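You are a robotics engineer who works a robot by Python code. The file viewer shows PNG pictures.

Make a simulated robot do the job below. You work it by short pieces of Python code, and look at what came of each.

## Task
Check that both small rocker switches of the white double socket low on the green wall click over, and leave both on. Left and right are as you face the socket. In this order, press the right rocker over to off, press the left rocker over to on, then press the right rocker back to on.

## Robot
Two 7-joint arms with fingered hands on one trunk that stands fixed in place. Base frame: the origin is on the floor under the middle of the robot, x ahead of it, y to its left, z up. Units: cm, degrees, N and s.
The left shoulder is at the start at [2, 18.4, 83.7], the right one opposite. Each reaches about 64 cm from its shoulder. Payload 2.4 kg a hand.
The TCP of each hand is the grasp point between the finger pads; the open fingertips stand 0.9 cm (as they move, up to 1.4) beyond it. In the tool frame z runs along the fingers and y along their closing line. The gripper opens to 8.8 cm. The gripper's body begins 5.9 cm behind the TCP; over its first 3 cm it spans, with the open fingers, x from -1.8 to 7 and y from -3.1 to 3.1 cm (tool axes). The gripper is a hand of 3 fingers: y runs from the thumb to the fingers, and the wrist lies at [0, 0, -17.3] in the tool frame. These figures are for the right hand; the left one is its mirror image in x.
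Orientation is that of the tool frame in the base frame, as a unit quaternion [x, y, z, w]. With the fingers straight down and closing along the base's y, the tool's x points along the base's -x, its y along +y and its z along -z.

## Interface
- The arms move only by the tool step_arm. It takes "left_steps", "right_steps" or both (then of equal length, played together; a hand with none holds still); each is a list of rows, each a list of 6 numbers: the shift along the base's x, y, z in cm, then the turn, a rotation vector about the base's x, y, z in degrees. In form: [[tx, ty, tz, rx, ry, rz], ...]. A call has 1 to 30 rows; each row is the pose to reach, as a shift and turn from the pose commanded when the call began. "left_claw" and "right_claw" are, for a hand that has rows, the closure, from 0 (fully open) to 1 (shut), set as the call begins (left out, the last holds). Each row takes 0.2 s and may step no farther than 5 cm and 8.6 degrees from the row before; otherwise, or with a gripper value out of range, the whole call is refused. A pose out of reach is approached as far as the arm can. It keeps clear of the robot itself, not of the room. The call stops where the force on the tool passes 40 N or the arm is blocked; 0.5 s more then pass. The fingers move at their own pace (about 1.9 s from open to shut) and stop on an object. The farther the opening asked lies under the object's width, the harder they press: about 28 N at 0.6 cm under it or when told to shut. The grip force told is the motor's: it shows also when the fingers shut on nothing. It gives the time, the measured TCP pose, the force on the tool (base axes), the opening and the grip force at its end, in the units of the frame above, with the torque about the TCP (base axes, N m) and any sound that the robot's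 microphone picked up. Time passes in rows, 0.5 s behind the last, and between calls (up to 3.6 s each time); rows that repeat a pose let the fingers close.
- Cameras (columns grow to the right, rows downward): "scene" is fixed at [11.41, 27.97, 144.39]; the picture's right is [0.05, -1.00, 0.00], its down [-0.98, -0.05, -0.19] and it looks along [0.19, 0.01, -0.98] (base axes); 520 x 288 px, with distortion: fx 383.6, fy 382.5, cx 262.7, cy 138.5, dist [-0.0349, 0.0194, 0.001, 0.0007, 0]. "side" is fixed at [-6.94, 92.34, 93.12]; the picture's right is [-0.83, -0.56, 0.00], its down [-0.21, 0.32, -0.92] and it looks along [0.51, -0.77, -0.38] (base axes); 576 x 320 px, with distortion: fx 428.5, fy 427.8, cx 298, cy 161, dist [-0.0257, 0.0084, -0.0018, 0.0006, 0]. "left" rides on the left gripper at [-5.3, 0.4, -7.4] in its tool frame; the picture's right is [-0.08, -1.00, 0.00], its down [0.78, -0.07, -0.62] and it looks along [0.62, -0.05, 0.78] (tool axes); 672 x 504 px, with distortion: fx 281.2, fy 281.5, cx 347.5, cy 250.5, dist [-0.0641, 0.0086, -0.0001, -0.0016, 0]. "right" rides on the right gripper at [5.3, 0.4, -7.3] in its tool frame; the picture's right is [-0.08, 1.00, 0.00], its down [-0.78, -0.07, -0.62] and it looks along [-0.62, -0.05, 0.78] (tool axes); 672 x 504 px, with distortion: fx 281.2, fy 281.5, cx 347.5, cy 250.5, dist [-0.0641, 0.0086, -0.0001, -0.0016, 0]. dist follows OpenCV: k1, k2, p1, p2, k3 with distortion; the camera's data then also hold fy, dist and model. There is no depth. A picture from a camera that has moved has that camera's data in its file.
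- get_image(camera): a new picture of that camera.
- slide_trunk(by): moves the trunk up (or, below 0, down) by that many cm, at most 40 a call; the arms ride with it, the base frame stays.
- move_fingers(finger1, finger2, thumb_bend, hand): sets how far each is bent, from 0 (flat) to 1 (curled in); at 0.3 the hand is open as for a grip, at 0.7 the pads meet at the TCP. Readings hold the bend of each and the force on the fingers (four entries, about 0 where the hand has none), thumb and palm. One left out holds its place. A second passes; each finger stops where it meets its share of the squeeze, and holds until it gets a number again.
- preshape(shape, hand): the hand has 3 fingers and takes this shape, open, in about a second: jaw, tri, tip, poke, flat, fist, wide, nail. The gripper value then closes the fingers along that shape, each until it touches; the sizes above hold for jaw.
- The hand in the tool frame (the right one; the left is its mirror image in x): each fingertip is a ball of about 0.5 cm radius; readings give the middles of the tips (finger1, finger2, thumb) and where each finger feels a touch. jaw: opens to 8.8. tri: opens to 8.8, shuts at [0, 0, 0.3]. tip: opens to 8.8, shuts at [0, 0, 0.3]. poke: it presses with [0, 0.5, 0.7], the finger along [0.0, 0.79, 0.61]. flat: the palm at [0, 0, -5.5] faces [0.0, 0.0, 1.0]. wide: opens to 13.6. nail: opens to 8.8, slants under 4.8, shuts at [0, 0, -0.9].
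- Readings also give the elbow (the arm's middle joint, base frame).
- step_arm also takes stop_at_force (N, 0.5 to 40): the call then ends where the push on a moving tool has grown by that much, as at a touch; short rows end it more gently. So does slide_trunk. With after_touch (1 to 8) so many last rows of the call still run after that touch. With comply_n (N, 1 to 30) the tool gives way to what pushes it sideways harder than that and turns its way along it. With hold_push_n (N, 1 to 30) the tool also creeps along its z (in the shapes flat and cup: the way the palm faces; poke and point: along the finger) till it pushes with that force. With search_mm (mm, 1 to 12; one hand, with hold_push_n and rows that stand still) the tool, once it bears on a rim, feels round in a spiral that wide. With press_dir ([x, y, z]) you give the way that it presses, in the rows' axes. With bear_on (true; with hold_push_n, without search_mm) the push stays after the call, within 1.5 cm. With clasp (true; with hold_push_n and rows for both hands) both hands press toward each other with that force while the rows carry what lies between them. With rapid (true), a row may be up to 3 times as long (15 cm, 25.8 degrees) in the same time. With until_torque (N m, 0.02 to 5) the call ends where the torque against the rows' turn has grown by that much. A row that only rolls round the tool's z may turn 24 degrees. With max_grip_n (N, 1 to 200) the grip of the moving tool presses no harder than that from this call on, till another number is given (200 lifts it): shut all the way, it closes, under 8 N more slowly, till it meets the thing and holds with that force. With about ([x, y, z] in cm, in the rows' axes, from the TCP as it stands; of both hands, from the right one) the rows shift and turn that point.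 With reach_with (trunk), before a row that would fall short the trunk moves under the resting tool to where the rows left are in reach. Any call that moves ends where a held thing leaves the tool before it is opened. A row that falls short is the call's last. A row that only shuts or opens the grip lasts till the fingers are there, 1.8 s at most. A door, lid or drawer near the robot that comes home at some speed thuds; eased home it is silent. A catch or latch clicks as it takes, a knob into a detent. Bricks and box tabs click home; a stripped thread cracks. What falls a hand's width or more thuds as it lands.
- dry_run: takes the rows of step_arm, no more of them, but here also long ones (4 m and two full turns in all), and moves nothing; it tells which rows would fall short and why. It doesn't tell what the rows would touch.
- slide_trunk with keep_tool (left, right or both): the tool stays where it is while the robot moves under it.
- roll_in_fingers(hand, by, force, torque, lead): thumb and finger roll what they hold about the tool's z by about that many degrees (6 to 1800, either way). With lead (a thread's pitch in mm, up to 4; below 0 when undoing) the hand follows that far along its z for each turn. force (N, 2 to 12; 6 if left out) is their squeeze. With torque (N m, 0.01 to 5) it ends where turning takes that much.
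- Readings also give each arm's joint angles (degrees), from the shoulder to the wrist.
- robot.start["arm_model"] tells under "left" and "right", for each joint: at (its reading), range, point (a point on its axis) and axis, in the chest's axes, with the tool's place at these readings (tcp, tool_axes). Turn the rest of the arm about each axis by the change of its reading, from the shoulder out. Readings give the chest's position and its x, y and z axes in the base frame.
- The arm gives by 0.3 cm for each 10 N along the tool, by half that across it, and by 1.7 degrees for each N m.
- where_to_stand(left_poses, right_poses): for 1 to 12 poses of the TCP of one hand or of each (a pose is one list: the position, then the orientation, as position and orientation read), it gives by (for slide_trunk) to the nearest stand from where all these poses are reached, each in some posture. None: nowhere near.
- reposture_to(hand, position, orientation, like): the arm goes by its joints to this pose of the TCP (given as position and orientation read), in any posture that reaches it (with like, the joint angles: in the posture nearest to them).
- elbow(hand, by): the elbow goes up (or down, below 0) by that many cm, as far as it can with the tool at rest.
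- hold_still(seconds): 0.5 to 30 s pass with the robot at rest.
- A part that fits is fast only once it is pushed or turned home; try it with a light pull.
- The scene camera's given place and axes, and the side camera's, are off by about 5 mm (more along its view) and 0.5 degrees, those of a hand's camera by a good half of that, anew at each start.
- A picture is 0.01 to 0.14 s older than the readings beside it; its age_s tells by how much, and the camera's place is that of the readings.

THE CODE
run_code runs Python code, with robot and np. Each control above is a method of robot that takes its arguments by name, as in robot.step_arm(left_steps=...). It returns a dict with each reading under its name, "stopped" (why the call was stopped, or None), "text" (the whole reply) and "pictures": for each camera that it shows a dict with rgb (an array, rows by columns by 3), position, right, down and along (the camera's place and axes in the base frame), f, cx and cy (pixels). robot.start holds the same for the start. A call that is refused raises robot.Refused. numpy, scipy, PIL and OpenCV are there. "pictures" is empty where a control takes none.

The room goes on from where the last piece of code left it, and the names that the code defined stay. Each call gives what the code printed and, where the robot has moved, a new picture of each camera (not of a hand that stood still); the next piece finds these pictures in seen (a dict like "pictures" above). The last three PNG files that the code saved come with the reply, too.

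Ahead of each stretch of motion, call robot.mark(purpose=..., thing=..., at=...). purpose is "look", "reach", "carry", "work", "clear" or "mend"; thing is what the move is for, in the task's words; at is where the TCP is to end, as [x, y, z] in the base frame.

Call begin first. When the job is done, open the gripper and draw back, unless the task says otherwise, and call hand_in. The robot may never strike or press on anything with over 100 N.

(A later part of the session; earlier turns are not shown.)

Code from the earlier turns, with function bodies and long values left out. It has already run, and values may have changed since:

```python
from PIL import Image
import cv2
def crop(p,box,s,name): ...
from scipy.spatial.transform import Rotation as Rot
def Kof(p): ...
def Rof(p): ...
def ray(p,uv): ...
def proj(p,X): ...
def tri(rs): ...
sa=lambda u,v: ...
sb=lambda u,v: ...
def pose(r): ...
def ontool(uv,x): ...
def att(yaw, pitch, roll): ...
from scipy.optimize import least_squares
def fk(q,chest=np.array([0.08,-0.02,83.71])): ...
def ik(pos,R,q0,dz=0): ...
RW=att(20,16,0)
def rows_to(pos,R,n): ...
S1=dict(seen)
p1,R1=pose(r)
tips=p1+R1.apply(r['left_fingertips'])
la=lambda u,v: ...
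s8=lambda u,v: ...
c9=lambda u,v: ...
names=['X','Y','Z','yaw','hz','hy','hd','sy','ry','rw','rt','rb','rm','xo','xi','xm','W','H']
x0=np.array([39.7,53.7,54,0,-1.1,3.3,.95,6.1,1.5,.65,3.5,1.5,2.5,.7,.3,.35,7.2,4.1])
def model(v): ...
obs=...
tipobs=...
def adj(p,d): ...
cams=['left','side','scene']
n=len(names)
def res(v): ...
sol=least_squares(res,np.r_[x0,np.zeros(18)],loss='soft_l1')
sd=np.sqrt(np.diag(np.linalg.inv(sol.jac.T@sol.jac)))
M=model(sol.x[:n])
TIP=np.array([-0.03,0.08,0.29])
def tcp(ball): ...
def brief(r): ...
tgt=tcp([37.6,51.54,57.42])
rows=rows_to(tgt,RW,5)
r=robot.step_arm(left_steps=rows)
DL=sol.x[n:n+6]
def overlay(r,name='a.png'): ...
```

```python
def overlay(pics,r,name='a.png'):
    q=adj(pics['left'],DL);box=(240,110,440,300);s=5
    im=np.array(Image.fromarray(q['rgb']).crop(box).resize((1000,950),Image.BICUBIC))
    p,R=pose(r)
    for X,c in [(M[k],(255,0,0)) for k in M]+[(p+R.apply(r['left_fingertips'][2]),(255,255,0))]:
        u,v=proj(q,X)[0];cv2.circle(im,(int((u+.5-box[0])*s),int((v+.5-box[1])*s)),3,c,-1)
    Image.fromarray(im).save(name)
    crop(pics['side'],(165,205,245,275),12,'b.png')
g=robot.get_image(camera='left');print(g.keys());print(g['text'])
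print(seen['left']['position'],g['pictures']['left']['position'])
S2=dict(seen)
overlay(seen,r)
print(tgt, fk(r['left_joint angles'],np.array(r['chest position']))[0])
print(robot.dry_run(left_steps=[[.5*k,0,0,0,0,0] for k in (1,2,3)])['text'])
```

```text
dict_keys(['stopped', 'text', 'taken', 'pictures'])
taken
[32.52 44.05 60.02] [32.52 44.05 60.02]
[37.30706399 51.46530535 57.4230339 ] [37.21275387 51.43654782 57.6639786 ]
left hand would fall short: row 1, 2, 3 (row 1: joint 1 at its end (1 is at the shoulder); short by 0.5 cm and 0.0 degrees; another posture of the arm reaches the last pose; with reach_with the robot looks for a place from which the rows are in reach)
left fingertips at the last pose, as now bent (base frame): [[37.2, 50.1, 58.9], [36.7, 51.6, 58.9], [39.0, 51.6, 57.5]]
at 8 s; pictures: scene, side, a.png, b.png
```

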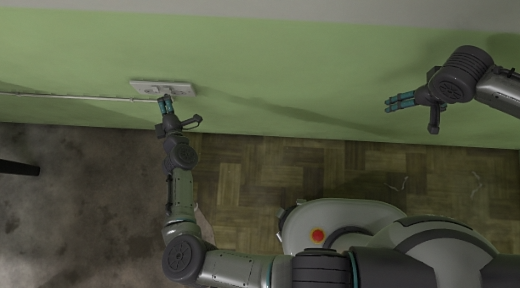

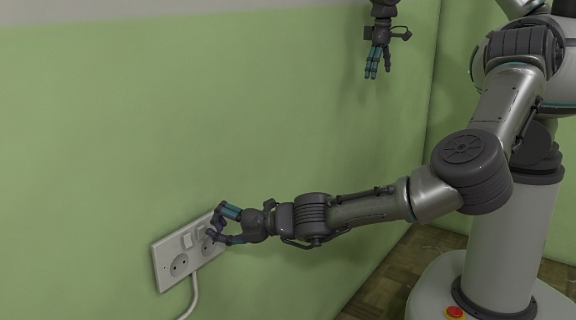

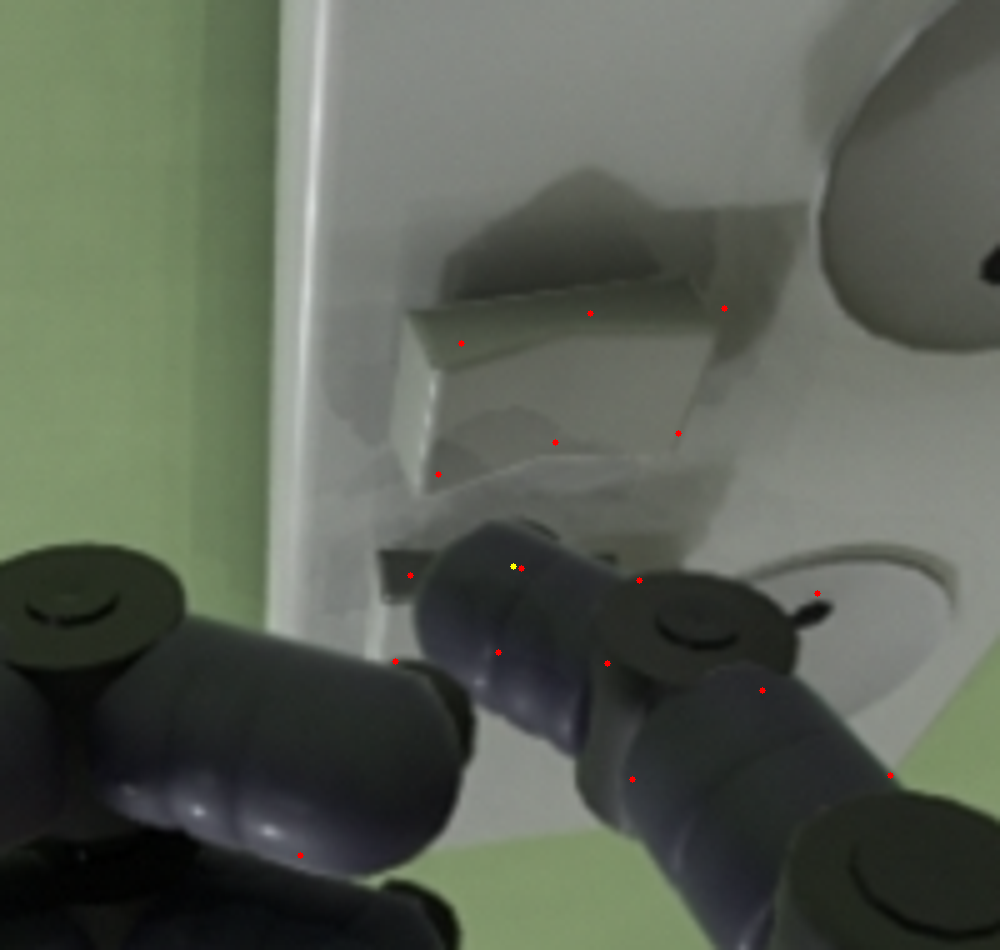

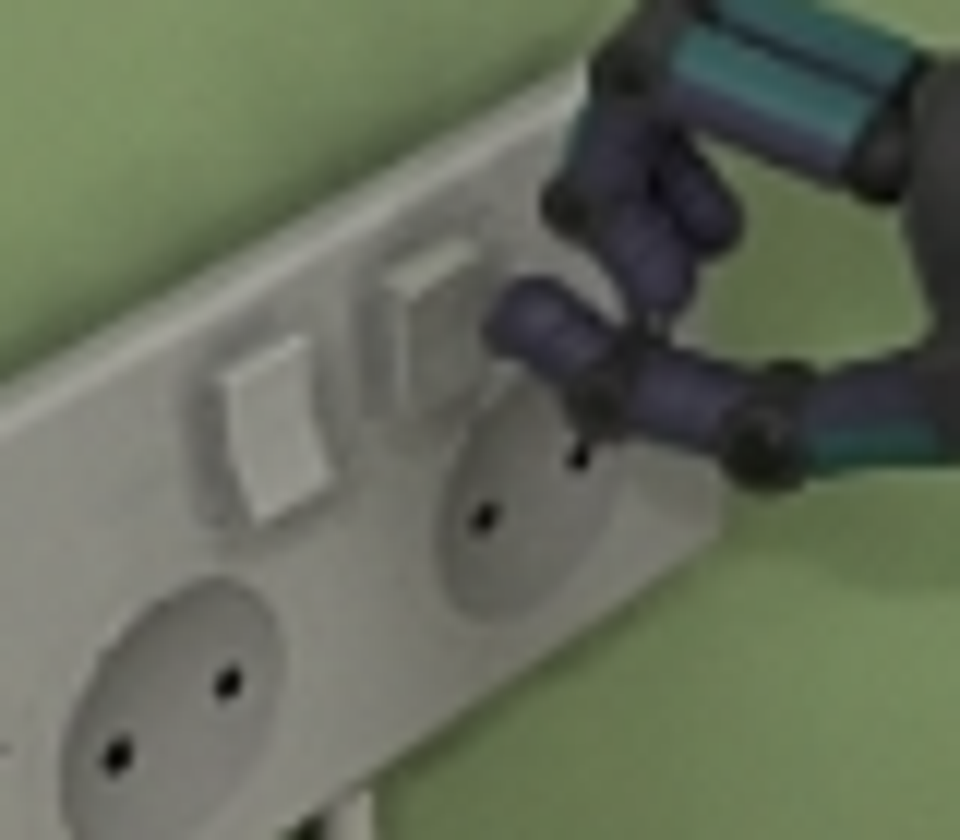

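```python
def tcp_from_cam(p):
    Rc=Rof(p).T; Rc1=Rof(S1['left']).T
    Rrel=Rot.from_matrix(Rc@Rc1.T)
    return np.array(p['position'])+Rrel.apply(p1-S1['left']['position']),Rrel*R1
pp,RR=tcp_from_cam(seen['left']);print(pp.round(2),(RR*RW.inv()).as_rotvec(degrees=True).round(2),(R1*RW.inv()).as_rotvec(degrees=True).round(2))
ov=lambda u,v:(240+u/5-.5,110+v/5-.5)
o2={'Rtr':ov(440,369),'Rtl':ov(427,494),'Rbr':ov(717,330),'Rbl':ov(675,455),'Rmr':ov(572,335),'Rml':ov(542,458),'Ltr':ov(386,603),'h2':ov(810,615),'h3':(441.7,161.3),'h4':(466.5,117),'sR':(464,54.5)}
qq=adj(seen['left'],DL)
s2=least_squares(lambda d:np.r_[np.concatenate([(proj(adj(qq,d),M[k])[0]-uv)/.7 for k,uv in o2.items()]),d[3:]/.4],np.zeros(6),loss='soft_l1')
print(s2.x.round(2),s2.fun.round(1))
q2=adj(qq,s2.x);q1=adj(S1['left'],DL)
bc=Rof(q1)@(tips[2]-q1['position']);print('ball by picture',(q2['position']+Rof(q2).T@bc).round(2),'by reading',(pp+RR.apply([-.07,.08,.29])).round(2))
qn=np.array(r['left_joint angles'])
for ball in [(37.6,51.54,57.42),(39.2,51.54,57.42),(39.2,54.5,56.1),(39.2,51.54,56.1)]:
    q=qn.copy();print(ball)
    for j1 in [165,150,135,120,105,90]:
        def f(x):
            a,b,_=fk(np.r_[j1,x]);return np.r_[a-tcp(ball),(b*RW.inv()).as_rotvec()*20]
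        s=least_squares(f,q[1:]);q=np.r_[j1,s.x];print('  ',q.round(),fk(q)[2][3].round(1),round(s.cost,3))
```

```text
[37.   51.46 57.8 ] [ 0.   -0.05  0.11] [-0.11  0.09  0.02]
[ 0.13 -0.14  0.14 -0.3   0.12 -0.  ] [ 0.8 -0.5 -1.5  1.  -1.5 -0.1 -2.6  0.   0.8  0.3 -0.2  1.8  2.8 -1.3
  0.3 -0.4 -0.2  0.  -0.3 -0.2  0.8 -0.  -0.8  0.3 -0. ]
ball by picture [37.51 51.49 57.63] by reading [37.31 51.5  57.79]
(37.6, 51.54, 57.42)
   [165. 120.  -0.  78. -55.   9. -59.] [ 1.5 39.2 71.6] 0.448
   [150. 107.  -0.  86. -56.  18. -41.] [ 0.9 41.3 76.4] 5.306
   [135.  91.  -0.  88. -55.  29. -25.] [ 3.7 42.3 81.7] 8.627
   [120.  75.  -0.  86. -50.  40. -11.] [ 8.6 41.6 84.5] 6.031
   [105.  63.  -0.  80. -45.  50.   2.] [13.1 39.8 84. ] 1.329
   [ 90.  69.  21.  74. -51.  48.  -1.] [11.7 40.3 81.3] 0.0
(39.2, 51.54, 57.42)
   [165. 119.  -0.  79. -45.  10. -68.] [ 1.6 39.4 71.9] 2.741
   [150. 105.  -0.  86. -52.  18. -44.] [ 1.3 41.5 77.1] 10.329
   [135.  88.  -0.  88. -51.  28. -26.] [ 4.5 42.3 82.5] 13.566
   [120.  72.  -0.  86. -47.  38. -10.] [ 9.6 41.2 85.1] 8.999
   [105.  61.  -0.  79. -43.  48.   3.] [14.1 39.2 84.3] 2.317
   [ 90.  62.  16.  70. -47.  49.   4.] [13.8 39.3 81.2] 0.0
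(39.2, 54.5, 56.1)
   [165. 118.  -0.  73. -73.   7. -38.] [ 1.7 39.5 72.1] 7.164
   [150. 105.  -0.  81. -64.  15. -31.] [ 1.2 41.5 77. ] 17.271
   [135.  89.  -0.  83. -59.  24. -18.] [ 4.1 42.3 82.1] 21.819
   [120.  74.  -0.  81. -53.  34.  -5.] [ 8.9 41.5 84.7] 16.917
   [105.  63.  -0.  74. -48.  43.   7.] [13.3 39.7 84. ] 7.733
   [ 90.  54.  -0.  63. -43.  50.  19.] [16.  37.9 81.1] 1.245
(39.2, 51.54, 56.1)
   [165. 121.  -0.  78. -51.   9. -63.] [ 1.4 39.  71.2] 4.091
   [150. 107.  -0.  86. -54.  18. -44.] [ 0.9 41.3 76.4] 13.698
   [135.  90.  -0.  89. -52.  27. -26.] [ 4.  42.3 82. ] 18.47
   [120.  73.  -0.  86. -48.  37. -11.] [ 9.4 41.3 84.9] 13.635
   [105.  61.  -0.  79. -42.  47.   2.] [14.1 39.3 84.2] 4.976
   [ 90.  52.  -0.  69. -38.  56.  13.] [16.8 37.3 81.1] 0.152
at 8 s; pictures: none, as the robot has not moved
```

```python
def minj1(ball,R,dz):
    pos=np.array(ball)-R.apply(TIP);ch=np.array([-0.05,0.02,83.71+dz])
    def f(q):
        a,b,_=fk(q,ch);return np.r_[(a-pos)*10,(b*R.inv()).as_rotvec()*200,(q[0]-120)*.003]
    best=None
    for q in ([175,117,-7,75,-61,11,-48],[165,120,10,80,-20,15,-90],[160,110,-10,80,-80,20,-20]):
        s=least_squares(f,np.array(q,float),bounds=([100,95,-140,5,-160,-110,-170],[230,145,140,140,160,110,170]),x_scale=10,max_nfev=300)
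        if best is None or s.cost<best.cost:best=s
    return best.x.round(),round(np.linalg.norm(best.fun[:6])/10,2)
for dz in (0,-4.8):
  for a in [(20,16,0),(25,20,0),(20,25,0),(30,16,0),(30,25,0)]:
    print(dz,a)
    for ball in [(39.1,51.54,57.42),(39.1,54.5,56.1),(39.1,51.54,56.1)]:
        print('    ',*minj1(ball,att(*a),dz))
```

```text
0 (20, 16, 0)
     [ 177.  127.   -0.   70.  -17.    3. -106.] 0.0
     [186. 129.  -0.  53. -30.  -9. -99.] 0.0
     [179. 129.   0.  66. -45.   1. -82.] 0.0
0 (25, 20, 0)
     [ 177.  126.   -0.   74.    1.   14. -122.] 0.0
     [ 184.  129.   -0.   60.   42.    6. -169.] 0.0
     [ 179.  129.   -0.   71.   -0.   12. -124.] 0.0
0 (20, 25, 0)
     [ 178.  123.   -0.   73.   39.   14. -158.] 0.0
     [186. 126.  -0.  57. -99. -13. -28.] 0.0
     [ 179.  126.   -0.   69.   43.   13. -166.] 0.0
0 (30, 16, 0)
     [ 178.  130.   -0.   75.  -23.   18. -101.] 0.0
     [184. 132.  -0.  61. -29.   8. -98.] 0.0
     [179. 133.  -0.  71. -28.  16. -99.] 0.0
0 (30, 25, 0)
     [ 179.  126.   -0.   78.    8.   25. -128.] 0.0
     [ 185.  128.   -0.   64.   21.   17. -145.] 0.0
     [ 180.  129.   -0.   74.    7.   23. -129.] 0.0
-4.8 (20, 16, 0)
     [169. 115.  -0.  81. -13.  11. -96.] 0.0
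     [ 177.  119.   -1.   68.   54.    2. -170.] 0.0
     [ 171.  118.   -0.   78.  -13.    9. -101.] 0.0
-4.8 (25, 20, 0)
     [ 171.  114.   -0.   84.    3.   21. -111.] 0.0
     [ 177.  119.   -0.   72.   20.   13. -135.] 0.0
     [ 173.  118.   -0.   82.    3.   19. -115.] 0.0
-4.8 (20, 25, 0)
     [ 171.  111.   -0.   82.   30.   18. -135.] 0.0
     [ 179.  114.   -4.   69.   59.   13. -170.] 0.0
     [ 173.  114.   -0.   80.   32.   17. -142.] 0.0
-4.8 (30, 16, 0)
     [ 173.  119.   -0.   86.  -12.   26. -101.] 0.0
     [ 178.  122.   -0.   74.   -9.   17. -107.] 0.0
     [ 174.  122.   -0.   83.  -14.   24. -102.] 0.0
-4.8 (30, 25, 0)
     [ 175.  115.   -0.   87.   13.   32. -121.] 0.0
     [ 180.  119.   -0.   75.   22.   24. -135.] 0.0
     [ 176.  119.   -0.   84.   12.   30. -123.] 0.0
at 8 s; pictures: none, as the robot has not moved
```

```python
HP=np.array([[0,.08,.29,.55],[-1,2.3,-1.9,.8],[1,2.3,-1.9,.8],[-1,3.9,-3.5,.9],[1,3.9,-3.5,.9],[0,-1,-.8,.7],[-6,.4,-7.4,1.8],[0,-3,-6,1]])
ch=np.array(r['chest position'])
for ball in [(35.5,51.54,57.42),(33.5,51.54,57.42)]:
  q=np.array([90,69,21,74,-51,48,-1.])
  for j1 in [100,90,80,70,60]:
    def f(x):
        a,b,_=fk(np.r_[j1,x],ch);return np.r_[a-tcp(ball),(b*RW.inv()).as_rotvec()*20]
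    s=least_squares(f,q[1:]);q=np.r_[j1,s.x]
    xs=[];tp=[]
    for t in np.linspace(0,1,11):
        a,b,_=fk(qn+(q-qn)*t,ch);xs.append(((a+b.apply(HP[:,:3]))[:,0]+HP[:,3]).max());tp.append(a)
    print(ball,q.round(),fk(q,ch)[2][3].round(1),round(s.cost,3),'\n    maxx',np.round(xs,1),'mid',np.round(tp[5],1))
```

```text
(35.5, 51.54, 57.42) [100.  63.  -0.  80. -46.  57.   4.] [13.  39.9 82.8] 0.018 
    maxx [38.  35.8 34.1 33.  32.4 32.5 32.9 33.7 34.6 35.4 36. ] mid [31.7 58.5 61.3]
(35.5, 51.54, 57.42) [ 90.  38. -26.  79. -24.  73.  29.] [20.  34.3 81.2] 0.0 
    maxx [38.  35.1 32.8 31.2 30.4 30.5 31.1 32.3 33.7 35.  36. ] mid [29.7 60.6 61.1]
(35.5, 51.54, 57.42) [ 80.  26. -41.  79.  -9.  78.  46.] [22.2 30.3 78. ] 0.0 
    maxx [38.  34.5 31.4 29.2 28.1 27.9 28.6 30.1 32.2 34.3 36. ] mid [27.  62.3 60.4]
(35.5, 51.54, 57.42) [ 70.  17. -54.  79.   4.  79.  60.] [22.4 27.5 74.5] 0.0 
    maxx [38.  33.8 29.9 27.  25.5 25.2 26.  27.6 30.3 33.5 36. ] mid [23.4 64.1 59.6]
(35.5, 51.54, 57.42) [ 60.  11. -66.  79.  15.  77.  72.] [21.4 25.5 71.1] 0.0 
    maxx [38.  33.  28.2 24.5 22.7 22.2 23.2 25.5 28.5 32.7 36. ] mid [19.1 66.  59. ]
(33.5, 51.54, 57.42) [100.  76.  11.  83. -55.  52.  -4.] [ 8.7 41.5 82.1] 0.0 
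    maxx [38.  35.9 34.2 33.  32.4 32.1 32.3 32.7 33.2 33.7 34. ] mid [31.3 57.5 60.4]
(33.5, 51.54, 57.42) [ 90.  81.  28.  83. -59.  46.  -9.] [ 6.8 42.  81.2] 0.0 
    maxx [38.  35.7 33.8 32.6 31.9 31.7 31.9 32.4 33.1 33.7 34. ] mid [30.9 57.9 60.8]
(33.5, 51.54, 57.42) [ 80.  83.  41.  83. -60.  44. -11.] [ 6.  42.  80.8] 0.0 
    maxx [38.  35.4 33.4 32.  31.4 31.3 31.6 32.3 33.  33.7 34. ] mid [30.5 58.6 61.4]
(33.5, 51.54, 57.42) [ 70.  84.  52.  83. -61.  43. -12.] [ 5.6 42.1 80.5] 0.0 
    maxx [38.  35.2 33.  31.5 30.9 30.9 31.4 32.2 33.1 33.7 34. ] mid [30.1 59.1 62.1]
(33.5, 51.54, 57.42) [ 60.  85.  64.  83. -62.  42. -13.] [ 5.2 42.1 80.3] 0.0 
    maxx [38.  34.9 32.5 31.  30.4 30.6 31.3 32.2 33.2 33.9 34. ] mid [29.8 59.7 62.8]
at 8 s; pictures: none, as the robot has not moved
```

```python
tgt=tcp([35.8,51.54,57.42])
robot.mark(purpose="mend",thing="right rocker switch",at=list(map(float,tgt)))
r=robot.step_arm(left_steps=[[-1,0,0,0,0,0],[-2.2,0,0,0,0,0],[-3,0,0,0,0,0]]);brief(r)
qn=np.array(r['left_joint angles'])
def f(x):
    a,b,_=fk(np.r_[93,x],ch);return np.r_[a-tgt,(b*RW.inv()).as_rotvec()*20]
s=least_squares(f,[38,-26,79,-24,73,29]);ql=np.r_[93,s.x]
xs=[]
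for t in np.linspace(0,1,11):
    a,b,_=fk(qn+(ql-qn)*t,ch);xs.append(((a+b.apply(HP[:,:3]))[:,0]+HP[:,3]).max())
print(ql.round(),s.cost,np.round(xs,1))
if max(xs)<37:
    r=robot.reposture_to(hand='left',position=list(map(float,tgt)),orientation=list(map(float,RW.as_quat())),like=list(map(float,ql)));brief(r);cmd_p=tgt.copy()
```

```text
t: 8.6
left_position: [34.29, 51.41, 57.5]
left_orientation: [0.458, 0.655, 0.492, 0.346]
left_contact_force: [-0.1, 0.0, 0.8]
left_wrist_torque: [-0.02, 0.0, -0.01]
left_opening: 0.02
left_finger_force: 0.1
left_shape: poke
left_bend: [0.81, 0.81, 0.34]
left_finger forces: [0.0, 0.0, 0.1, 0.1, 0.0, 0.0]
left_fingertips: [[-0.78, 0.65, -2.27], [0.83, 0.68, -2.23], [-0.07, 0.08, 0.29]]
left_joint angles: [156.4, 120.1, 5.9, 80.4, -67.3, 10.0, -45.8]
left_elbow: [-0.22, 39.46, 72.13]
left joints allow a turn about the tool's z of: [150.0, -360.0]
ball [34.6  51.45 57.5 ] stopped None
[ 93.  44. -20.  78. -30.  70.  23.] 8.165029364666023e-25 [35.1 33.5 32.3 31.5 31.1 31.2 31.8 32.7 33.8 35.1 36.3]
t: 11.2
left_position: [35.6, 51.43, 57.33]
left_orientation: [0.457, 0.654, 0.493, 0.347]
left_contact_force: [0.2, -0.1, 1.0]
left_wrist_torque: [-0.02, 0.0, -0.01]
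left_opening: 0.02
left_finger_force: 0.0
left_shape: poke
left_bend: [0.81, 0.81, 0.34]
left_finger forces: [0.0, 0.0, 0.0, 0.0, 0.0, 0.1]
left_fingertips: [[-0.78, 0.65, -2.27], [0.83, 0.68, -2.23], [-0.07, 0.08, 0.29]]
left_joint angles: [92.6, 44.6, -18.8, 77.6, -30.3, 69.3, 22.9]
left_elbow: [18.29, 35.76, 81.97]
ball [35.91 51.47 57.33] stopped None
at 11 s; pictures: scene, left, side
```

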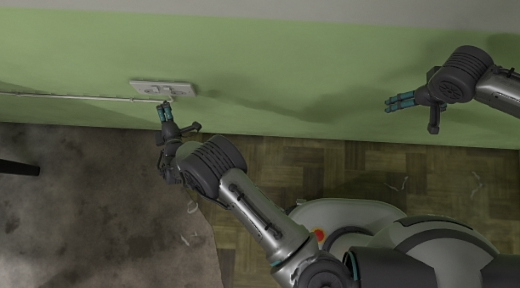

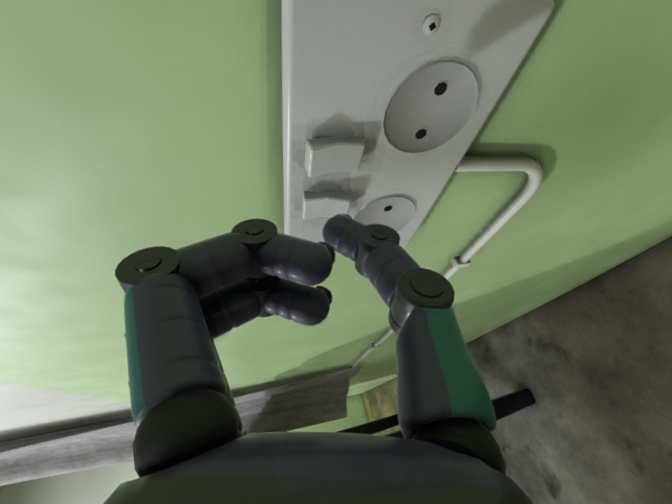

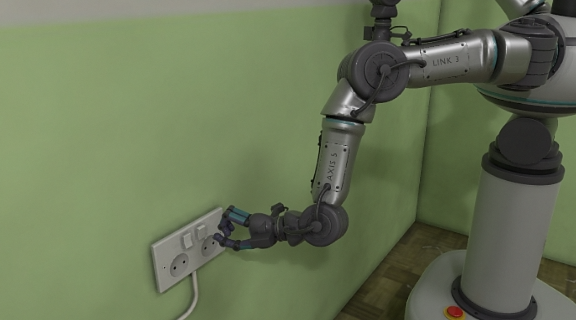

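```python
overlay(seen,r)
pp,RR=tcp_from_cam(seen['left']);print(pp.round(2),(RR*RW.inv()).as_rotvec(degrees=True).round(2),tgt.round(2))
way=[(37.8,51.54,57.42),(39.2,51.54,57.42),(37.6,51.54,57.42),(37.6,54.5,56.1),(39.2,54.5,56.1),(37.6,54.5,56.1),(37.6,51.54,56.1),(39.2,51.54,56.1)]
print(robot.dry_run(left_steps=[list(map(float,tcp(w)-cmd_p))+[0,0,0] for w in way])['text'])
```

```text
[35.3  51.49 57.58] [-0.18 -0.25  0.05] [35.51 51.47 57.42]
every row is in reach
left fingertips at the last pose, as now bent (base frame): [[37.4, 50.1, 57.4], [36.8, 51.6, 57.4], [39.2, 51.6, 56.0]]
at 11 s; pictures: scene, side, a.png, b.png
```

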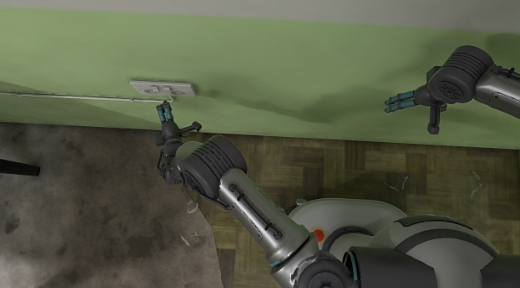

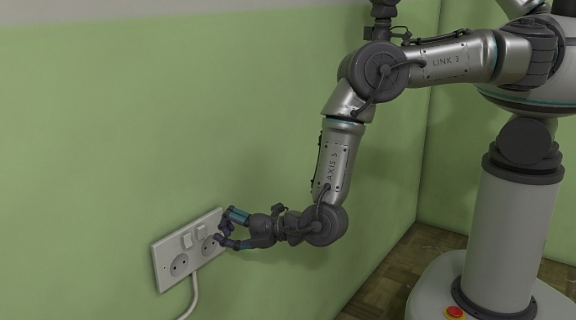

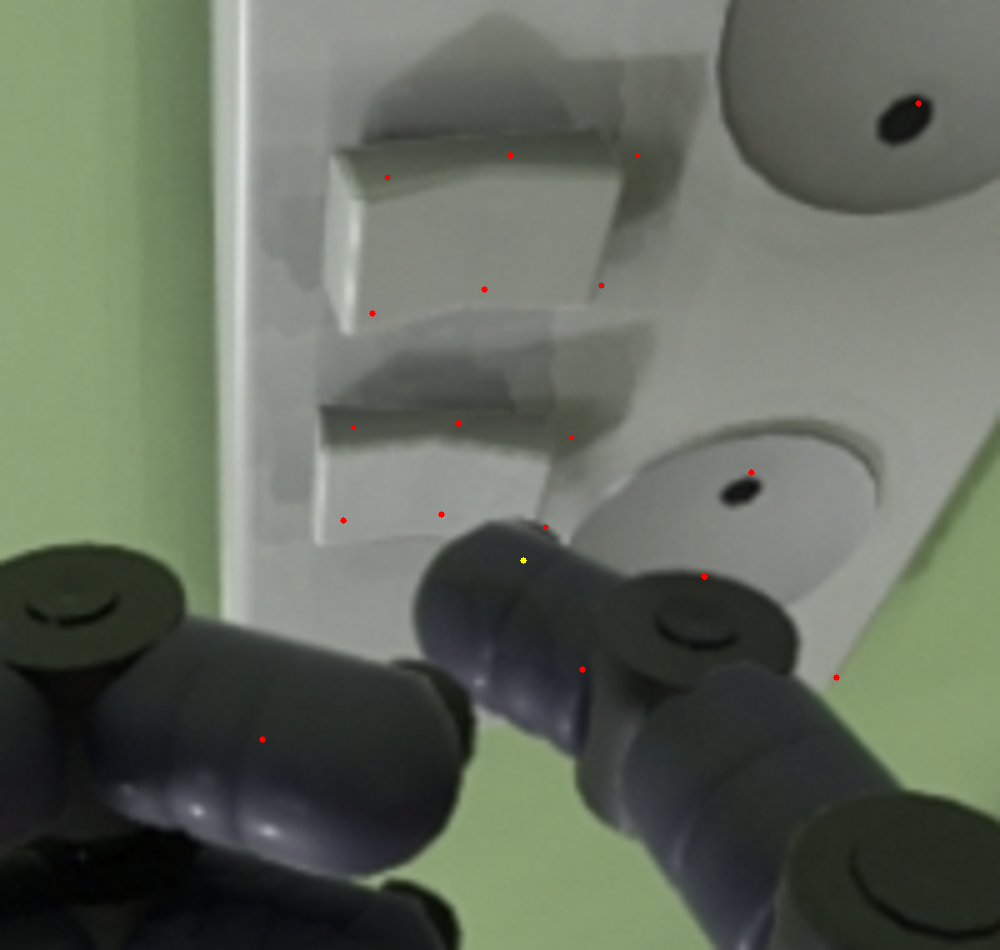

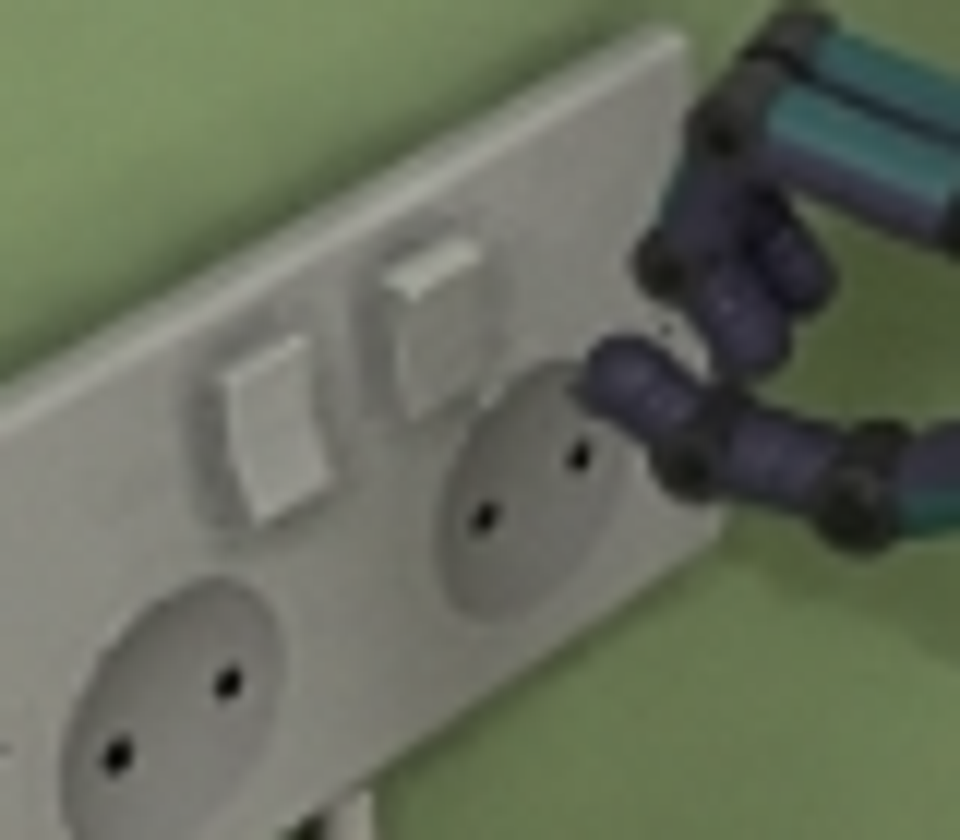

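```python
def rows_way(ws): return [list(map(float,tcp(w)-cmd_p))+[0,0,0] for w in ws]
y,z=51.56,57.42
ws=[(x,y,z) for x in (36.3,36.8,37.3,37.8,38.15,38.4,38.55,38.7,38.85,39.0,39.1)]
robot.mark(purpose="work",thing="right rocker switch",at=list(map(float,tcp((38.8,y,z)))))
r=robot.step_arm(left_steps=rows_way(ws),stop_at_force=7);brief(r)
```

```text
t: 13.8
left_position: [38.1, 51.53, 57.29]
left_orientation: [0.457, 0.654, 0.493, 0.346]
left_contact_force: [-4.1, -0.6, 1.0]
left_wrist_torque: [0.02, 0.02, -0.01]
left_opening: 0.02
left_finger_force: 0.0
left_shape: poke
left_bend: [0.81, 0.81, 0.34]
left_finger forces: [0.0, 0.1, 0.0, 0.0, 3.9, 0.1]
left_fingertips: [[-0.78, 0.65, -2.27], [0.83, 0.68, -2.23], [-0.06, 0.12, 0.27]]
left_touch: [-, -, [-0.47, 0.15, 0.93]]
left_joint angles: [90.6, 42.6, -16.4, 71.1, -29.0, 63.5, 24.4]
left_elbow: [19.17, 35.15, 81.51]
left joints allow a turn about the tool's z of: [300.0, -180.0]
heard: click
stopped in row 11 (left hand): the force on the tool changed by as much as was asked; the commanded pose now lies on the row's line, as far along as the tool got
ball [38.4  51.57 57.33] stopped stopped in row 11 (left hand): the force on the tool changed by as much as was asked; the commanded pose now lies on the row's line, as far along as the tool got
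at 14 s; pictures: scene, left, side
```

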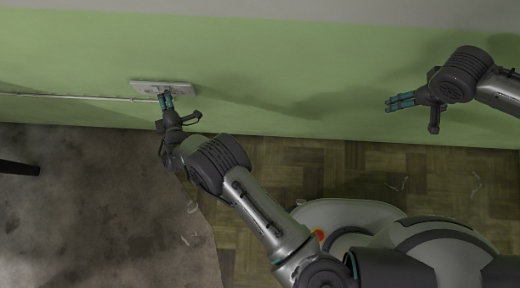

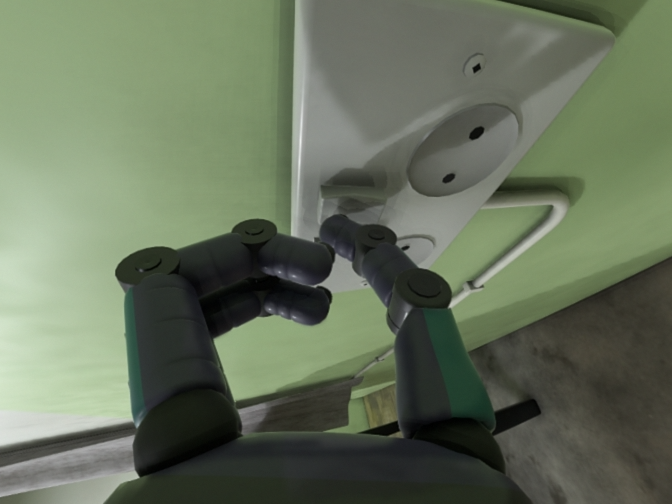

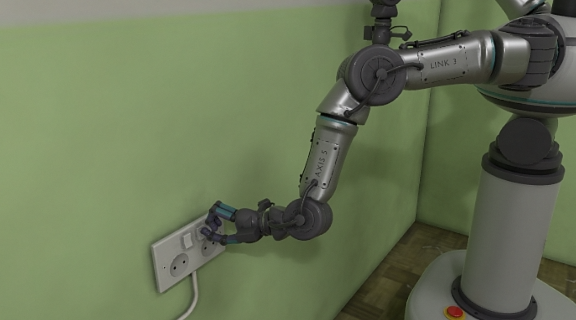

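```python
crop(seen['left'],(280,150,420,270),7,'c.png')
cmd_p=tcp((38.5,51.56,57.42))
ws=[(37.8,51.56,57.42),(37.1,51.8,57.3),(36.8,52.8,56.9),(36.8,53.9,56.5),(37.1,54.45,56.3),(37.3,54.5,56.28)]
robot.mark(purpose="reach",thing="left rocker switch",at=list(map(float,tcp(ws[-1]))))
r=robot.step_arm(left_steps=rows_way(ws));brief(r);cmd_p=tcp(ws[-1])
def snap():
    return {c:robot.get_image(camera=c)['pictures'][c] for c in ('left','side')}
overlay(snap(),r)
```

```text
t: 15.3
left_position: [37.04, 54.28, 56.18]
left_orientation: [0.457, 0.655, 0.493, 0.346]
left_contact_force: [0.0, -0.2, 1.1]
left_wrist_torque: [0.0, -0.01, -0.02]
left_opening: 0.02
left_finger_force: 0.0
left_shape: poke
left_bend: [0.81, 0.81, 0.34]
left_finger forces: [0.0, 0.0, 0.0, 0.0, 0.0, 0.0]
left_fingertips: [[-0.78, 0.65, -2.27], [0.83, 0.68, -2.23], [-0.05, 0.0, 0.3]]
left_joint angles: [82.2, 45.9, -14.3, 59.9, -31.9, 61.6, 31.0]
left_elbow: [17.73, 35.89, 79.12]
left joints allow a turn about the tool's z of: [280.0, -160.0]
ball [37.33 54.33 56.1 ] stopped None
at 15 s; pictures: scene, left, side, c.png, a.png, b.png
```

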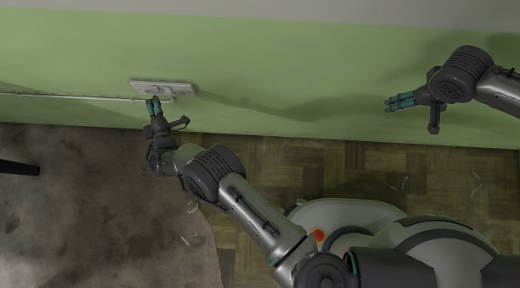

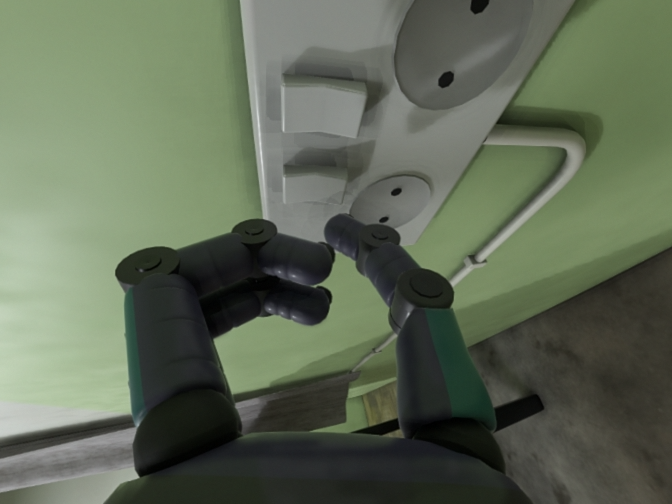

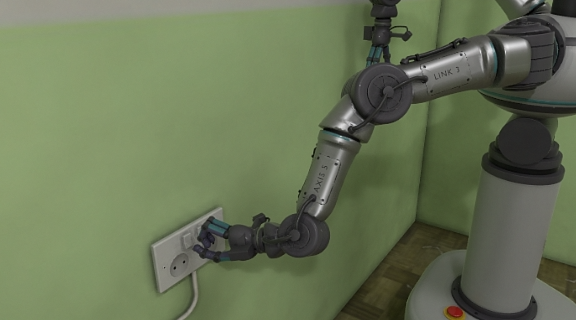

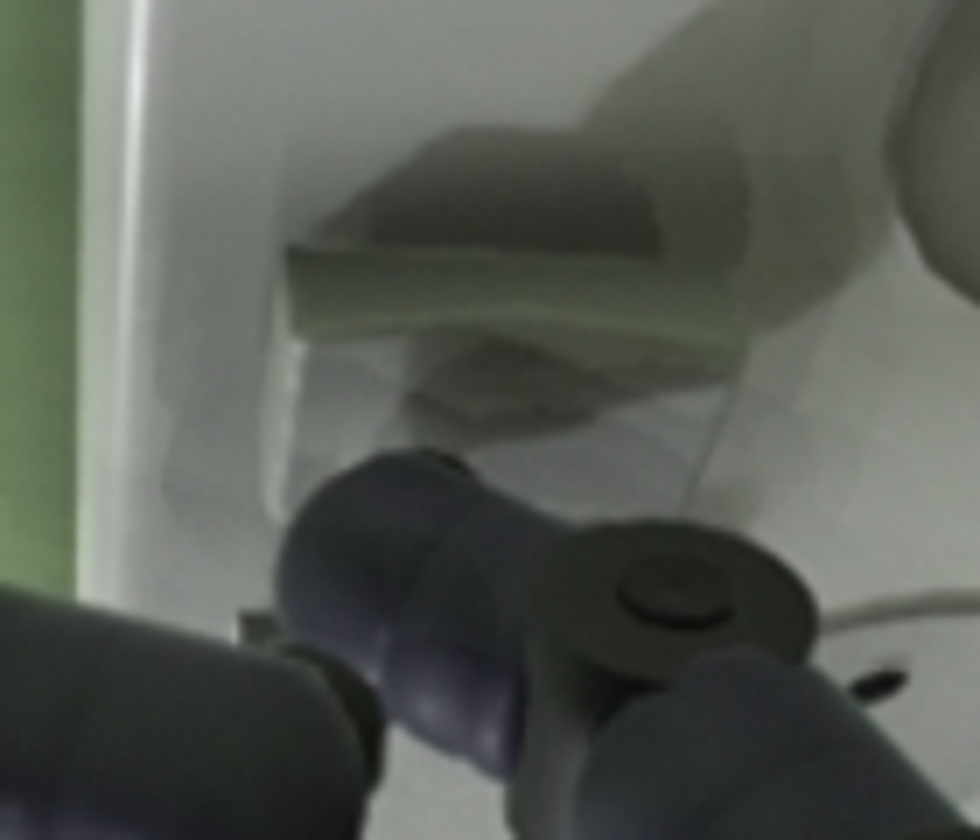

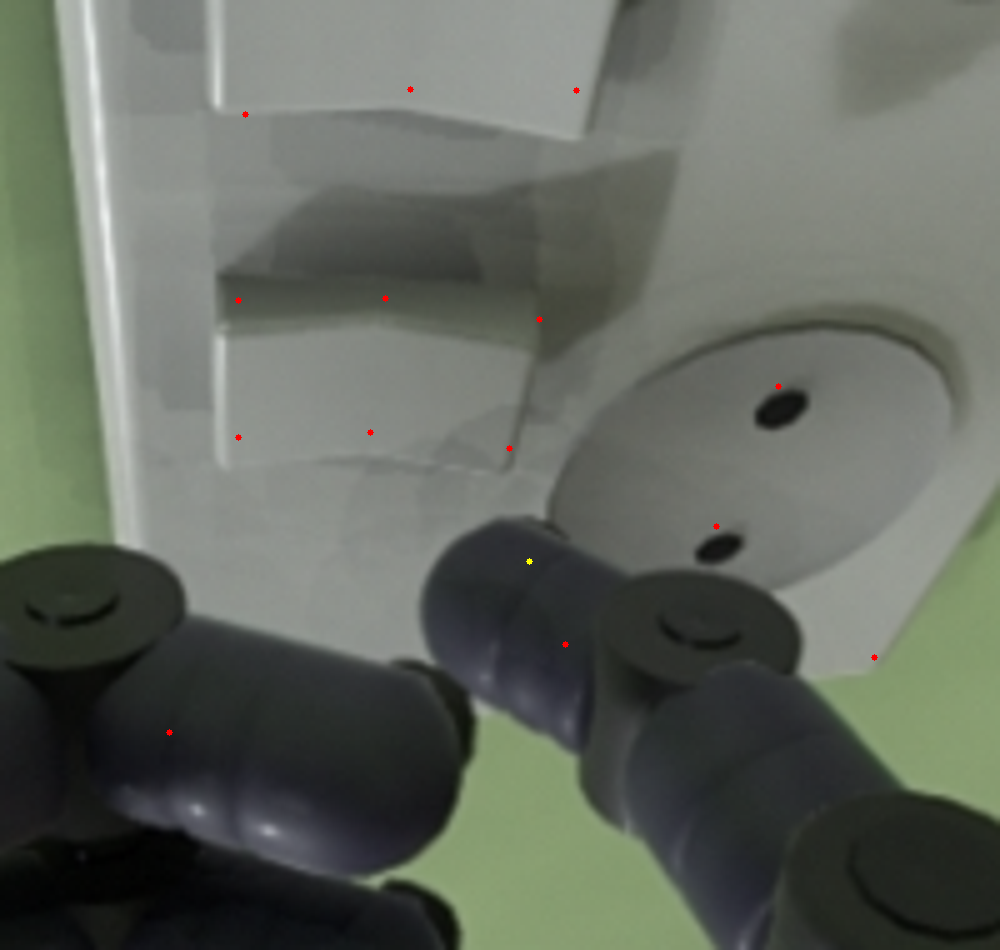

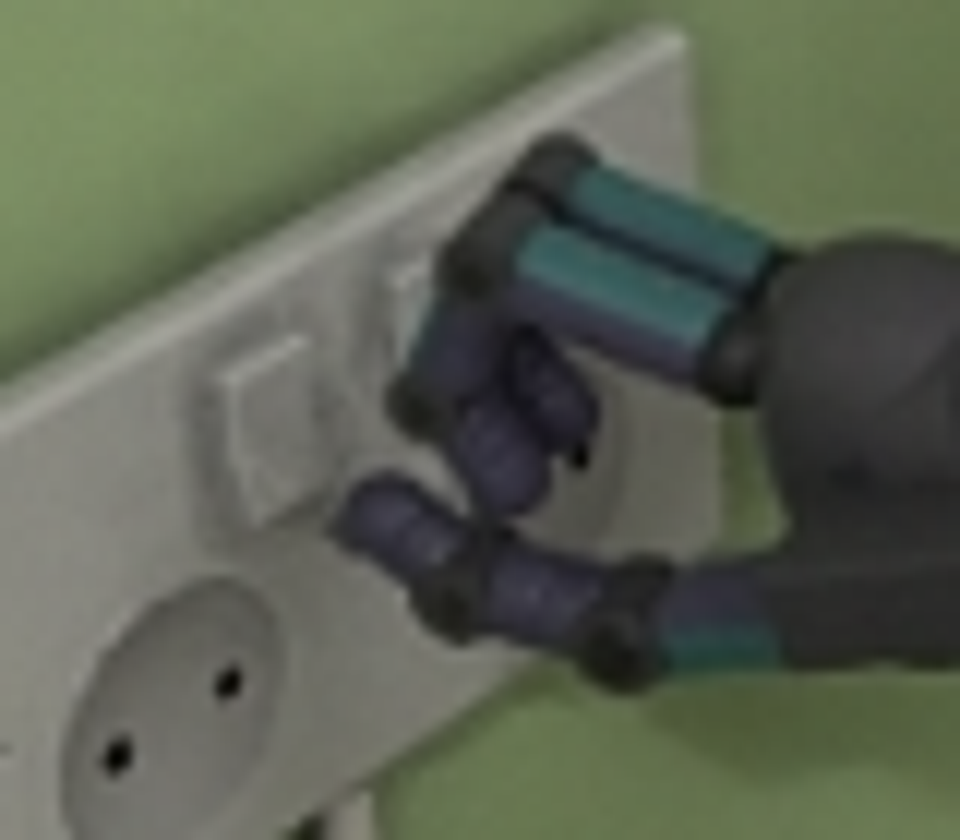

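```python
y,z=54.62,56.42
ws=[(x,y,z) for x in (37.7,38.05,38.3,38.5,38.65,38.8,38.95,39.1)]
robot.mark(purpose="work",thing="left rocker switch",at=list(map(float,tcp((38.5,54.5,56.3)))))
r=robot.step_arm(left_steps=rows_way(ws),stop_at_force=7);brief(r)
crop(snap()['left'],(260,110,420,270),6,'c.png')
```

```text
t: 17.3
left_position: [38.18, 54.44, 56.3]
left_orientation: [0.457, 0.655, 0.492, 0.345]
left_contact_force: [-3.3, 0.7, -1.3]
left_wrist_torque: [-0.03, 0.04, -0.01]
left_opening: 0.02
left_finger_force: 0.1
left_shape: poke
left_bend: [0.81, 0.81, 0.34]
left_finger forces: [0.1, 0.1, 0.0, 0.0, 3.2, 0.1]
left_fingertips: [[-0.78, 0.65, -2.27], [0.83, 0.68, -2.23], [-0.05, 0.0, 0.3]]
left_touch: [-, -, [-0.45, 0.09, 0.99]]
left_joint angles: [80.7, 45.2, -13.4, 56.0, -31.7, 58.7, 32.4]
left_elbow: [17.67, 35.79, 78.63]
left joints allow a turn about the tool's z of: [280.0, -160.0]
heard: click
stopped in row 7 (left hand): the force on the tool changed by as much as was asked; the commanded pose now lies on the row's line, as far along as the tool got
ball [38.47 54.49 56.22] stopped stopped in row 7 (left hand): the force on the tool changed by as much as was asked; the commanded pose now lies on the row's line, as far along as the tool got
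at 17 s; pictures: scene, left, side, c.png
```

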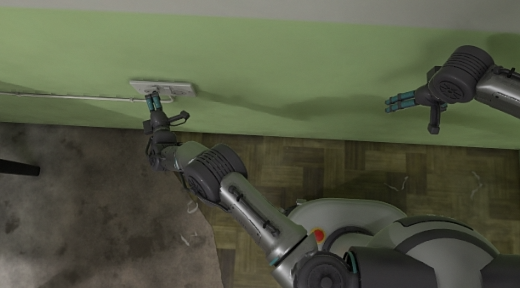

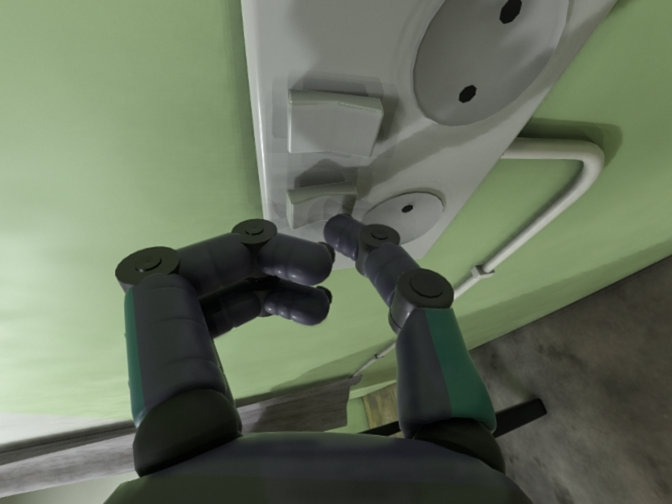

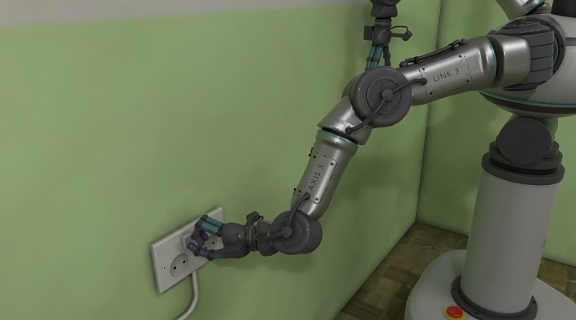

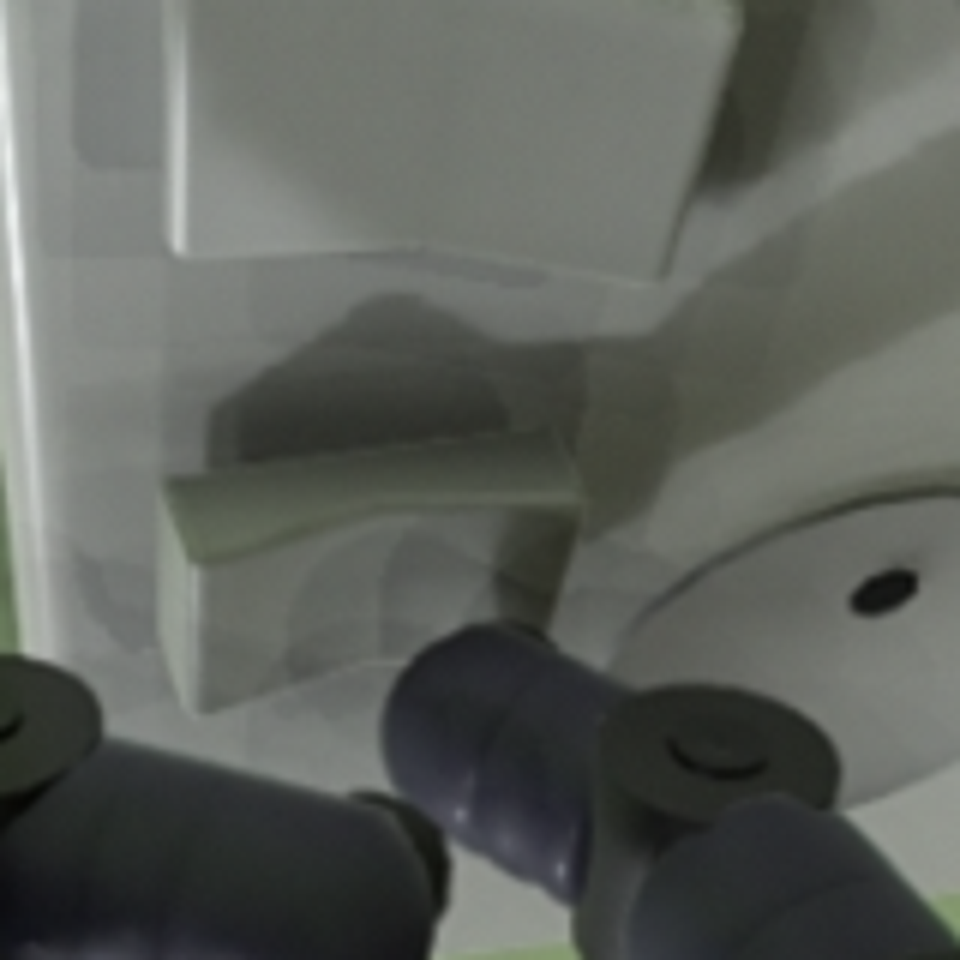

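```python
cmd_p=tcp((38.55,54.62,56.42))
ws=[(37.85,54.62,56.42),(37.1,54.35,56.42),(36.8,53.3,56.42),(36.8,52.2,56.42),(37.1,51.65,56.42),(37.3,51.6,56.42)]
robot.mark(purpose="reach",thing="right rocker switch",at=list(map(float,tcp(ws[-1]))))
r=robot.step_arm(left_steps=rows_way(ws));brief(r);cmd_p=tcp(ws[-1])
p_,R_=pose(r);b=p_+R_.apply(r['left_fingertips'][2])
if r['stopped'] is None and 'heard' not in r['text'] and abs(b[1]-51.54)<.35 and abs(b[2]-56.25)<.3:
    y,z=51.6+(51.54-b[1])*.7,56.42+(56.24-b[2])*.7
    ws=[(x,y,z) for x in (37.7,38.05,38.3,38.5,38.65,38.8,38.95,39.1)]
    robot.mark(purpose="work",thing="right rocker switch",at=list(map(float,tcp((38.5,51.54,56.3)))))
    r=robot.step_arm(left_steps=rows_way(ws),stop_at_force=7);brief(r)
crop(snap()['left'],(260,110,420,270),6,'c.png')
```

```text
t: 18.8
left_position: [37.09, 51.48, 56.36]
left_orientation: [0.458, 0.655, 0.492, 0.346]
left_contact_force: [-0.6, 0.1, 0.8]
left_wrist_torque: [-0.01, 0.01, 0.01]
left_opening: 0.02
left_finger_force: 0.1
left_shape: poke
left_bend: [0.81, 0.81, 0.34]
left_finger forces: [0.1, 0.0, 0.1, 0.1, 0.0, 0.0]
left_fingertips: [[-0.78, 0.65, -2.27], [0.83, 0.68, -2.23], [-0.05, 0.0, 0.3]]
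left_joint angles: [88.2, 43.6, -15.3, 71.6, -28.9, 65.9, 23.7]
left_elbow: [19.02, 35.57, 80.51]
left joints allow a turn about the tool's z of: [300.0, -170.0]
ball [37.38 51.53 56.28] stopped None
t: 20.9
left_position: [38.06, 51.56, 56.28]
left_orientation: [0.459, 0.656, 0.49, 0.345]
left_contact_force: [-2.4, -0.6, -1.6]
left_wrist_torque: [-0.01, 0.01, -0.02]
left_opening: 0.02
left_finger_force: 0.0
left_shape: poke
left_bend: [0.81, 0.81, 0.34]
left_finger forces: [0.0, 0.0, 0.0, 0.0, 2.9, 0.0]
left_fingertips: [[-0.78, 0.65, -2.27], [0.83, 0.68, -2.23], [-0.05, 0.0, 0.3]]
left_touch: [-, -, [-0.42, 0.09, 1.02]]
left_joint angles: [87.1, 42.7, -14.3, 68.3, -28.5, 62.9, 24.6]
left_elbow: [19.08, 35.18, 80.23]
left joints allow a turn about the tool's z of: [300.0, -170.0]
heard: click
stopped in row 8 (left hand): the force on the tool changed by as much as was asked; the commanded pose now lies on the row's line, as far along as the tool got
ball [38.35 51.61 56.2 ] stopped stopped in row 8 (left hand): the force on the tool changed by as much as was asked; the commanded pose now lies on the row's line, as far along as the tool got
at 21 s; pictures: scene, left, side, c.png
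```

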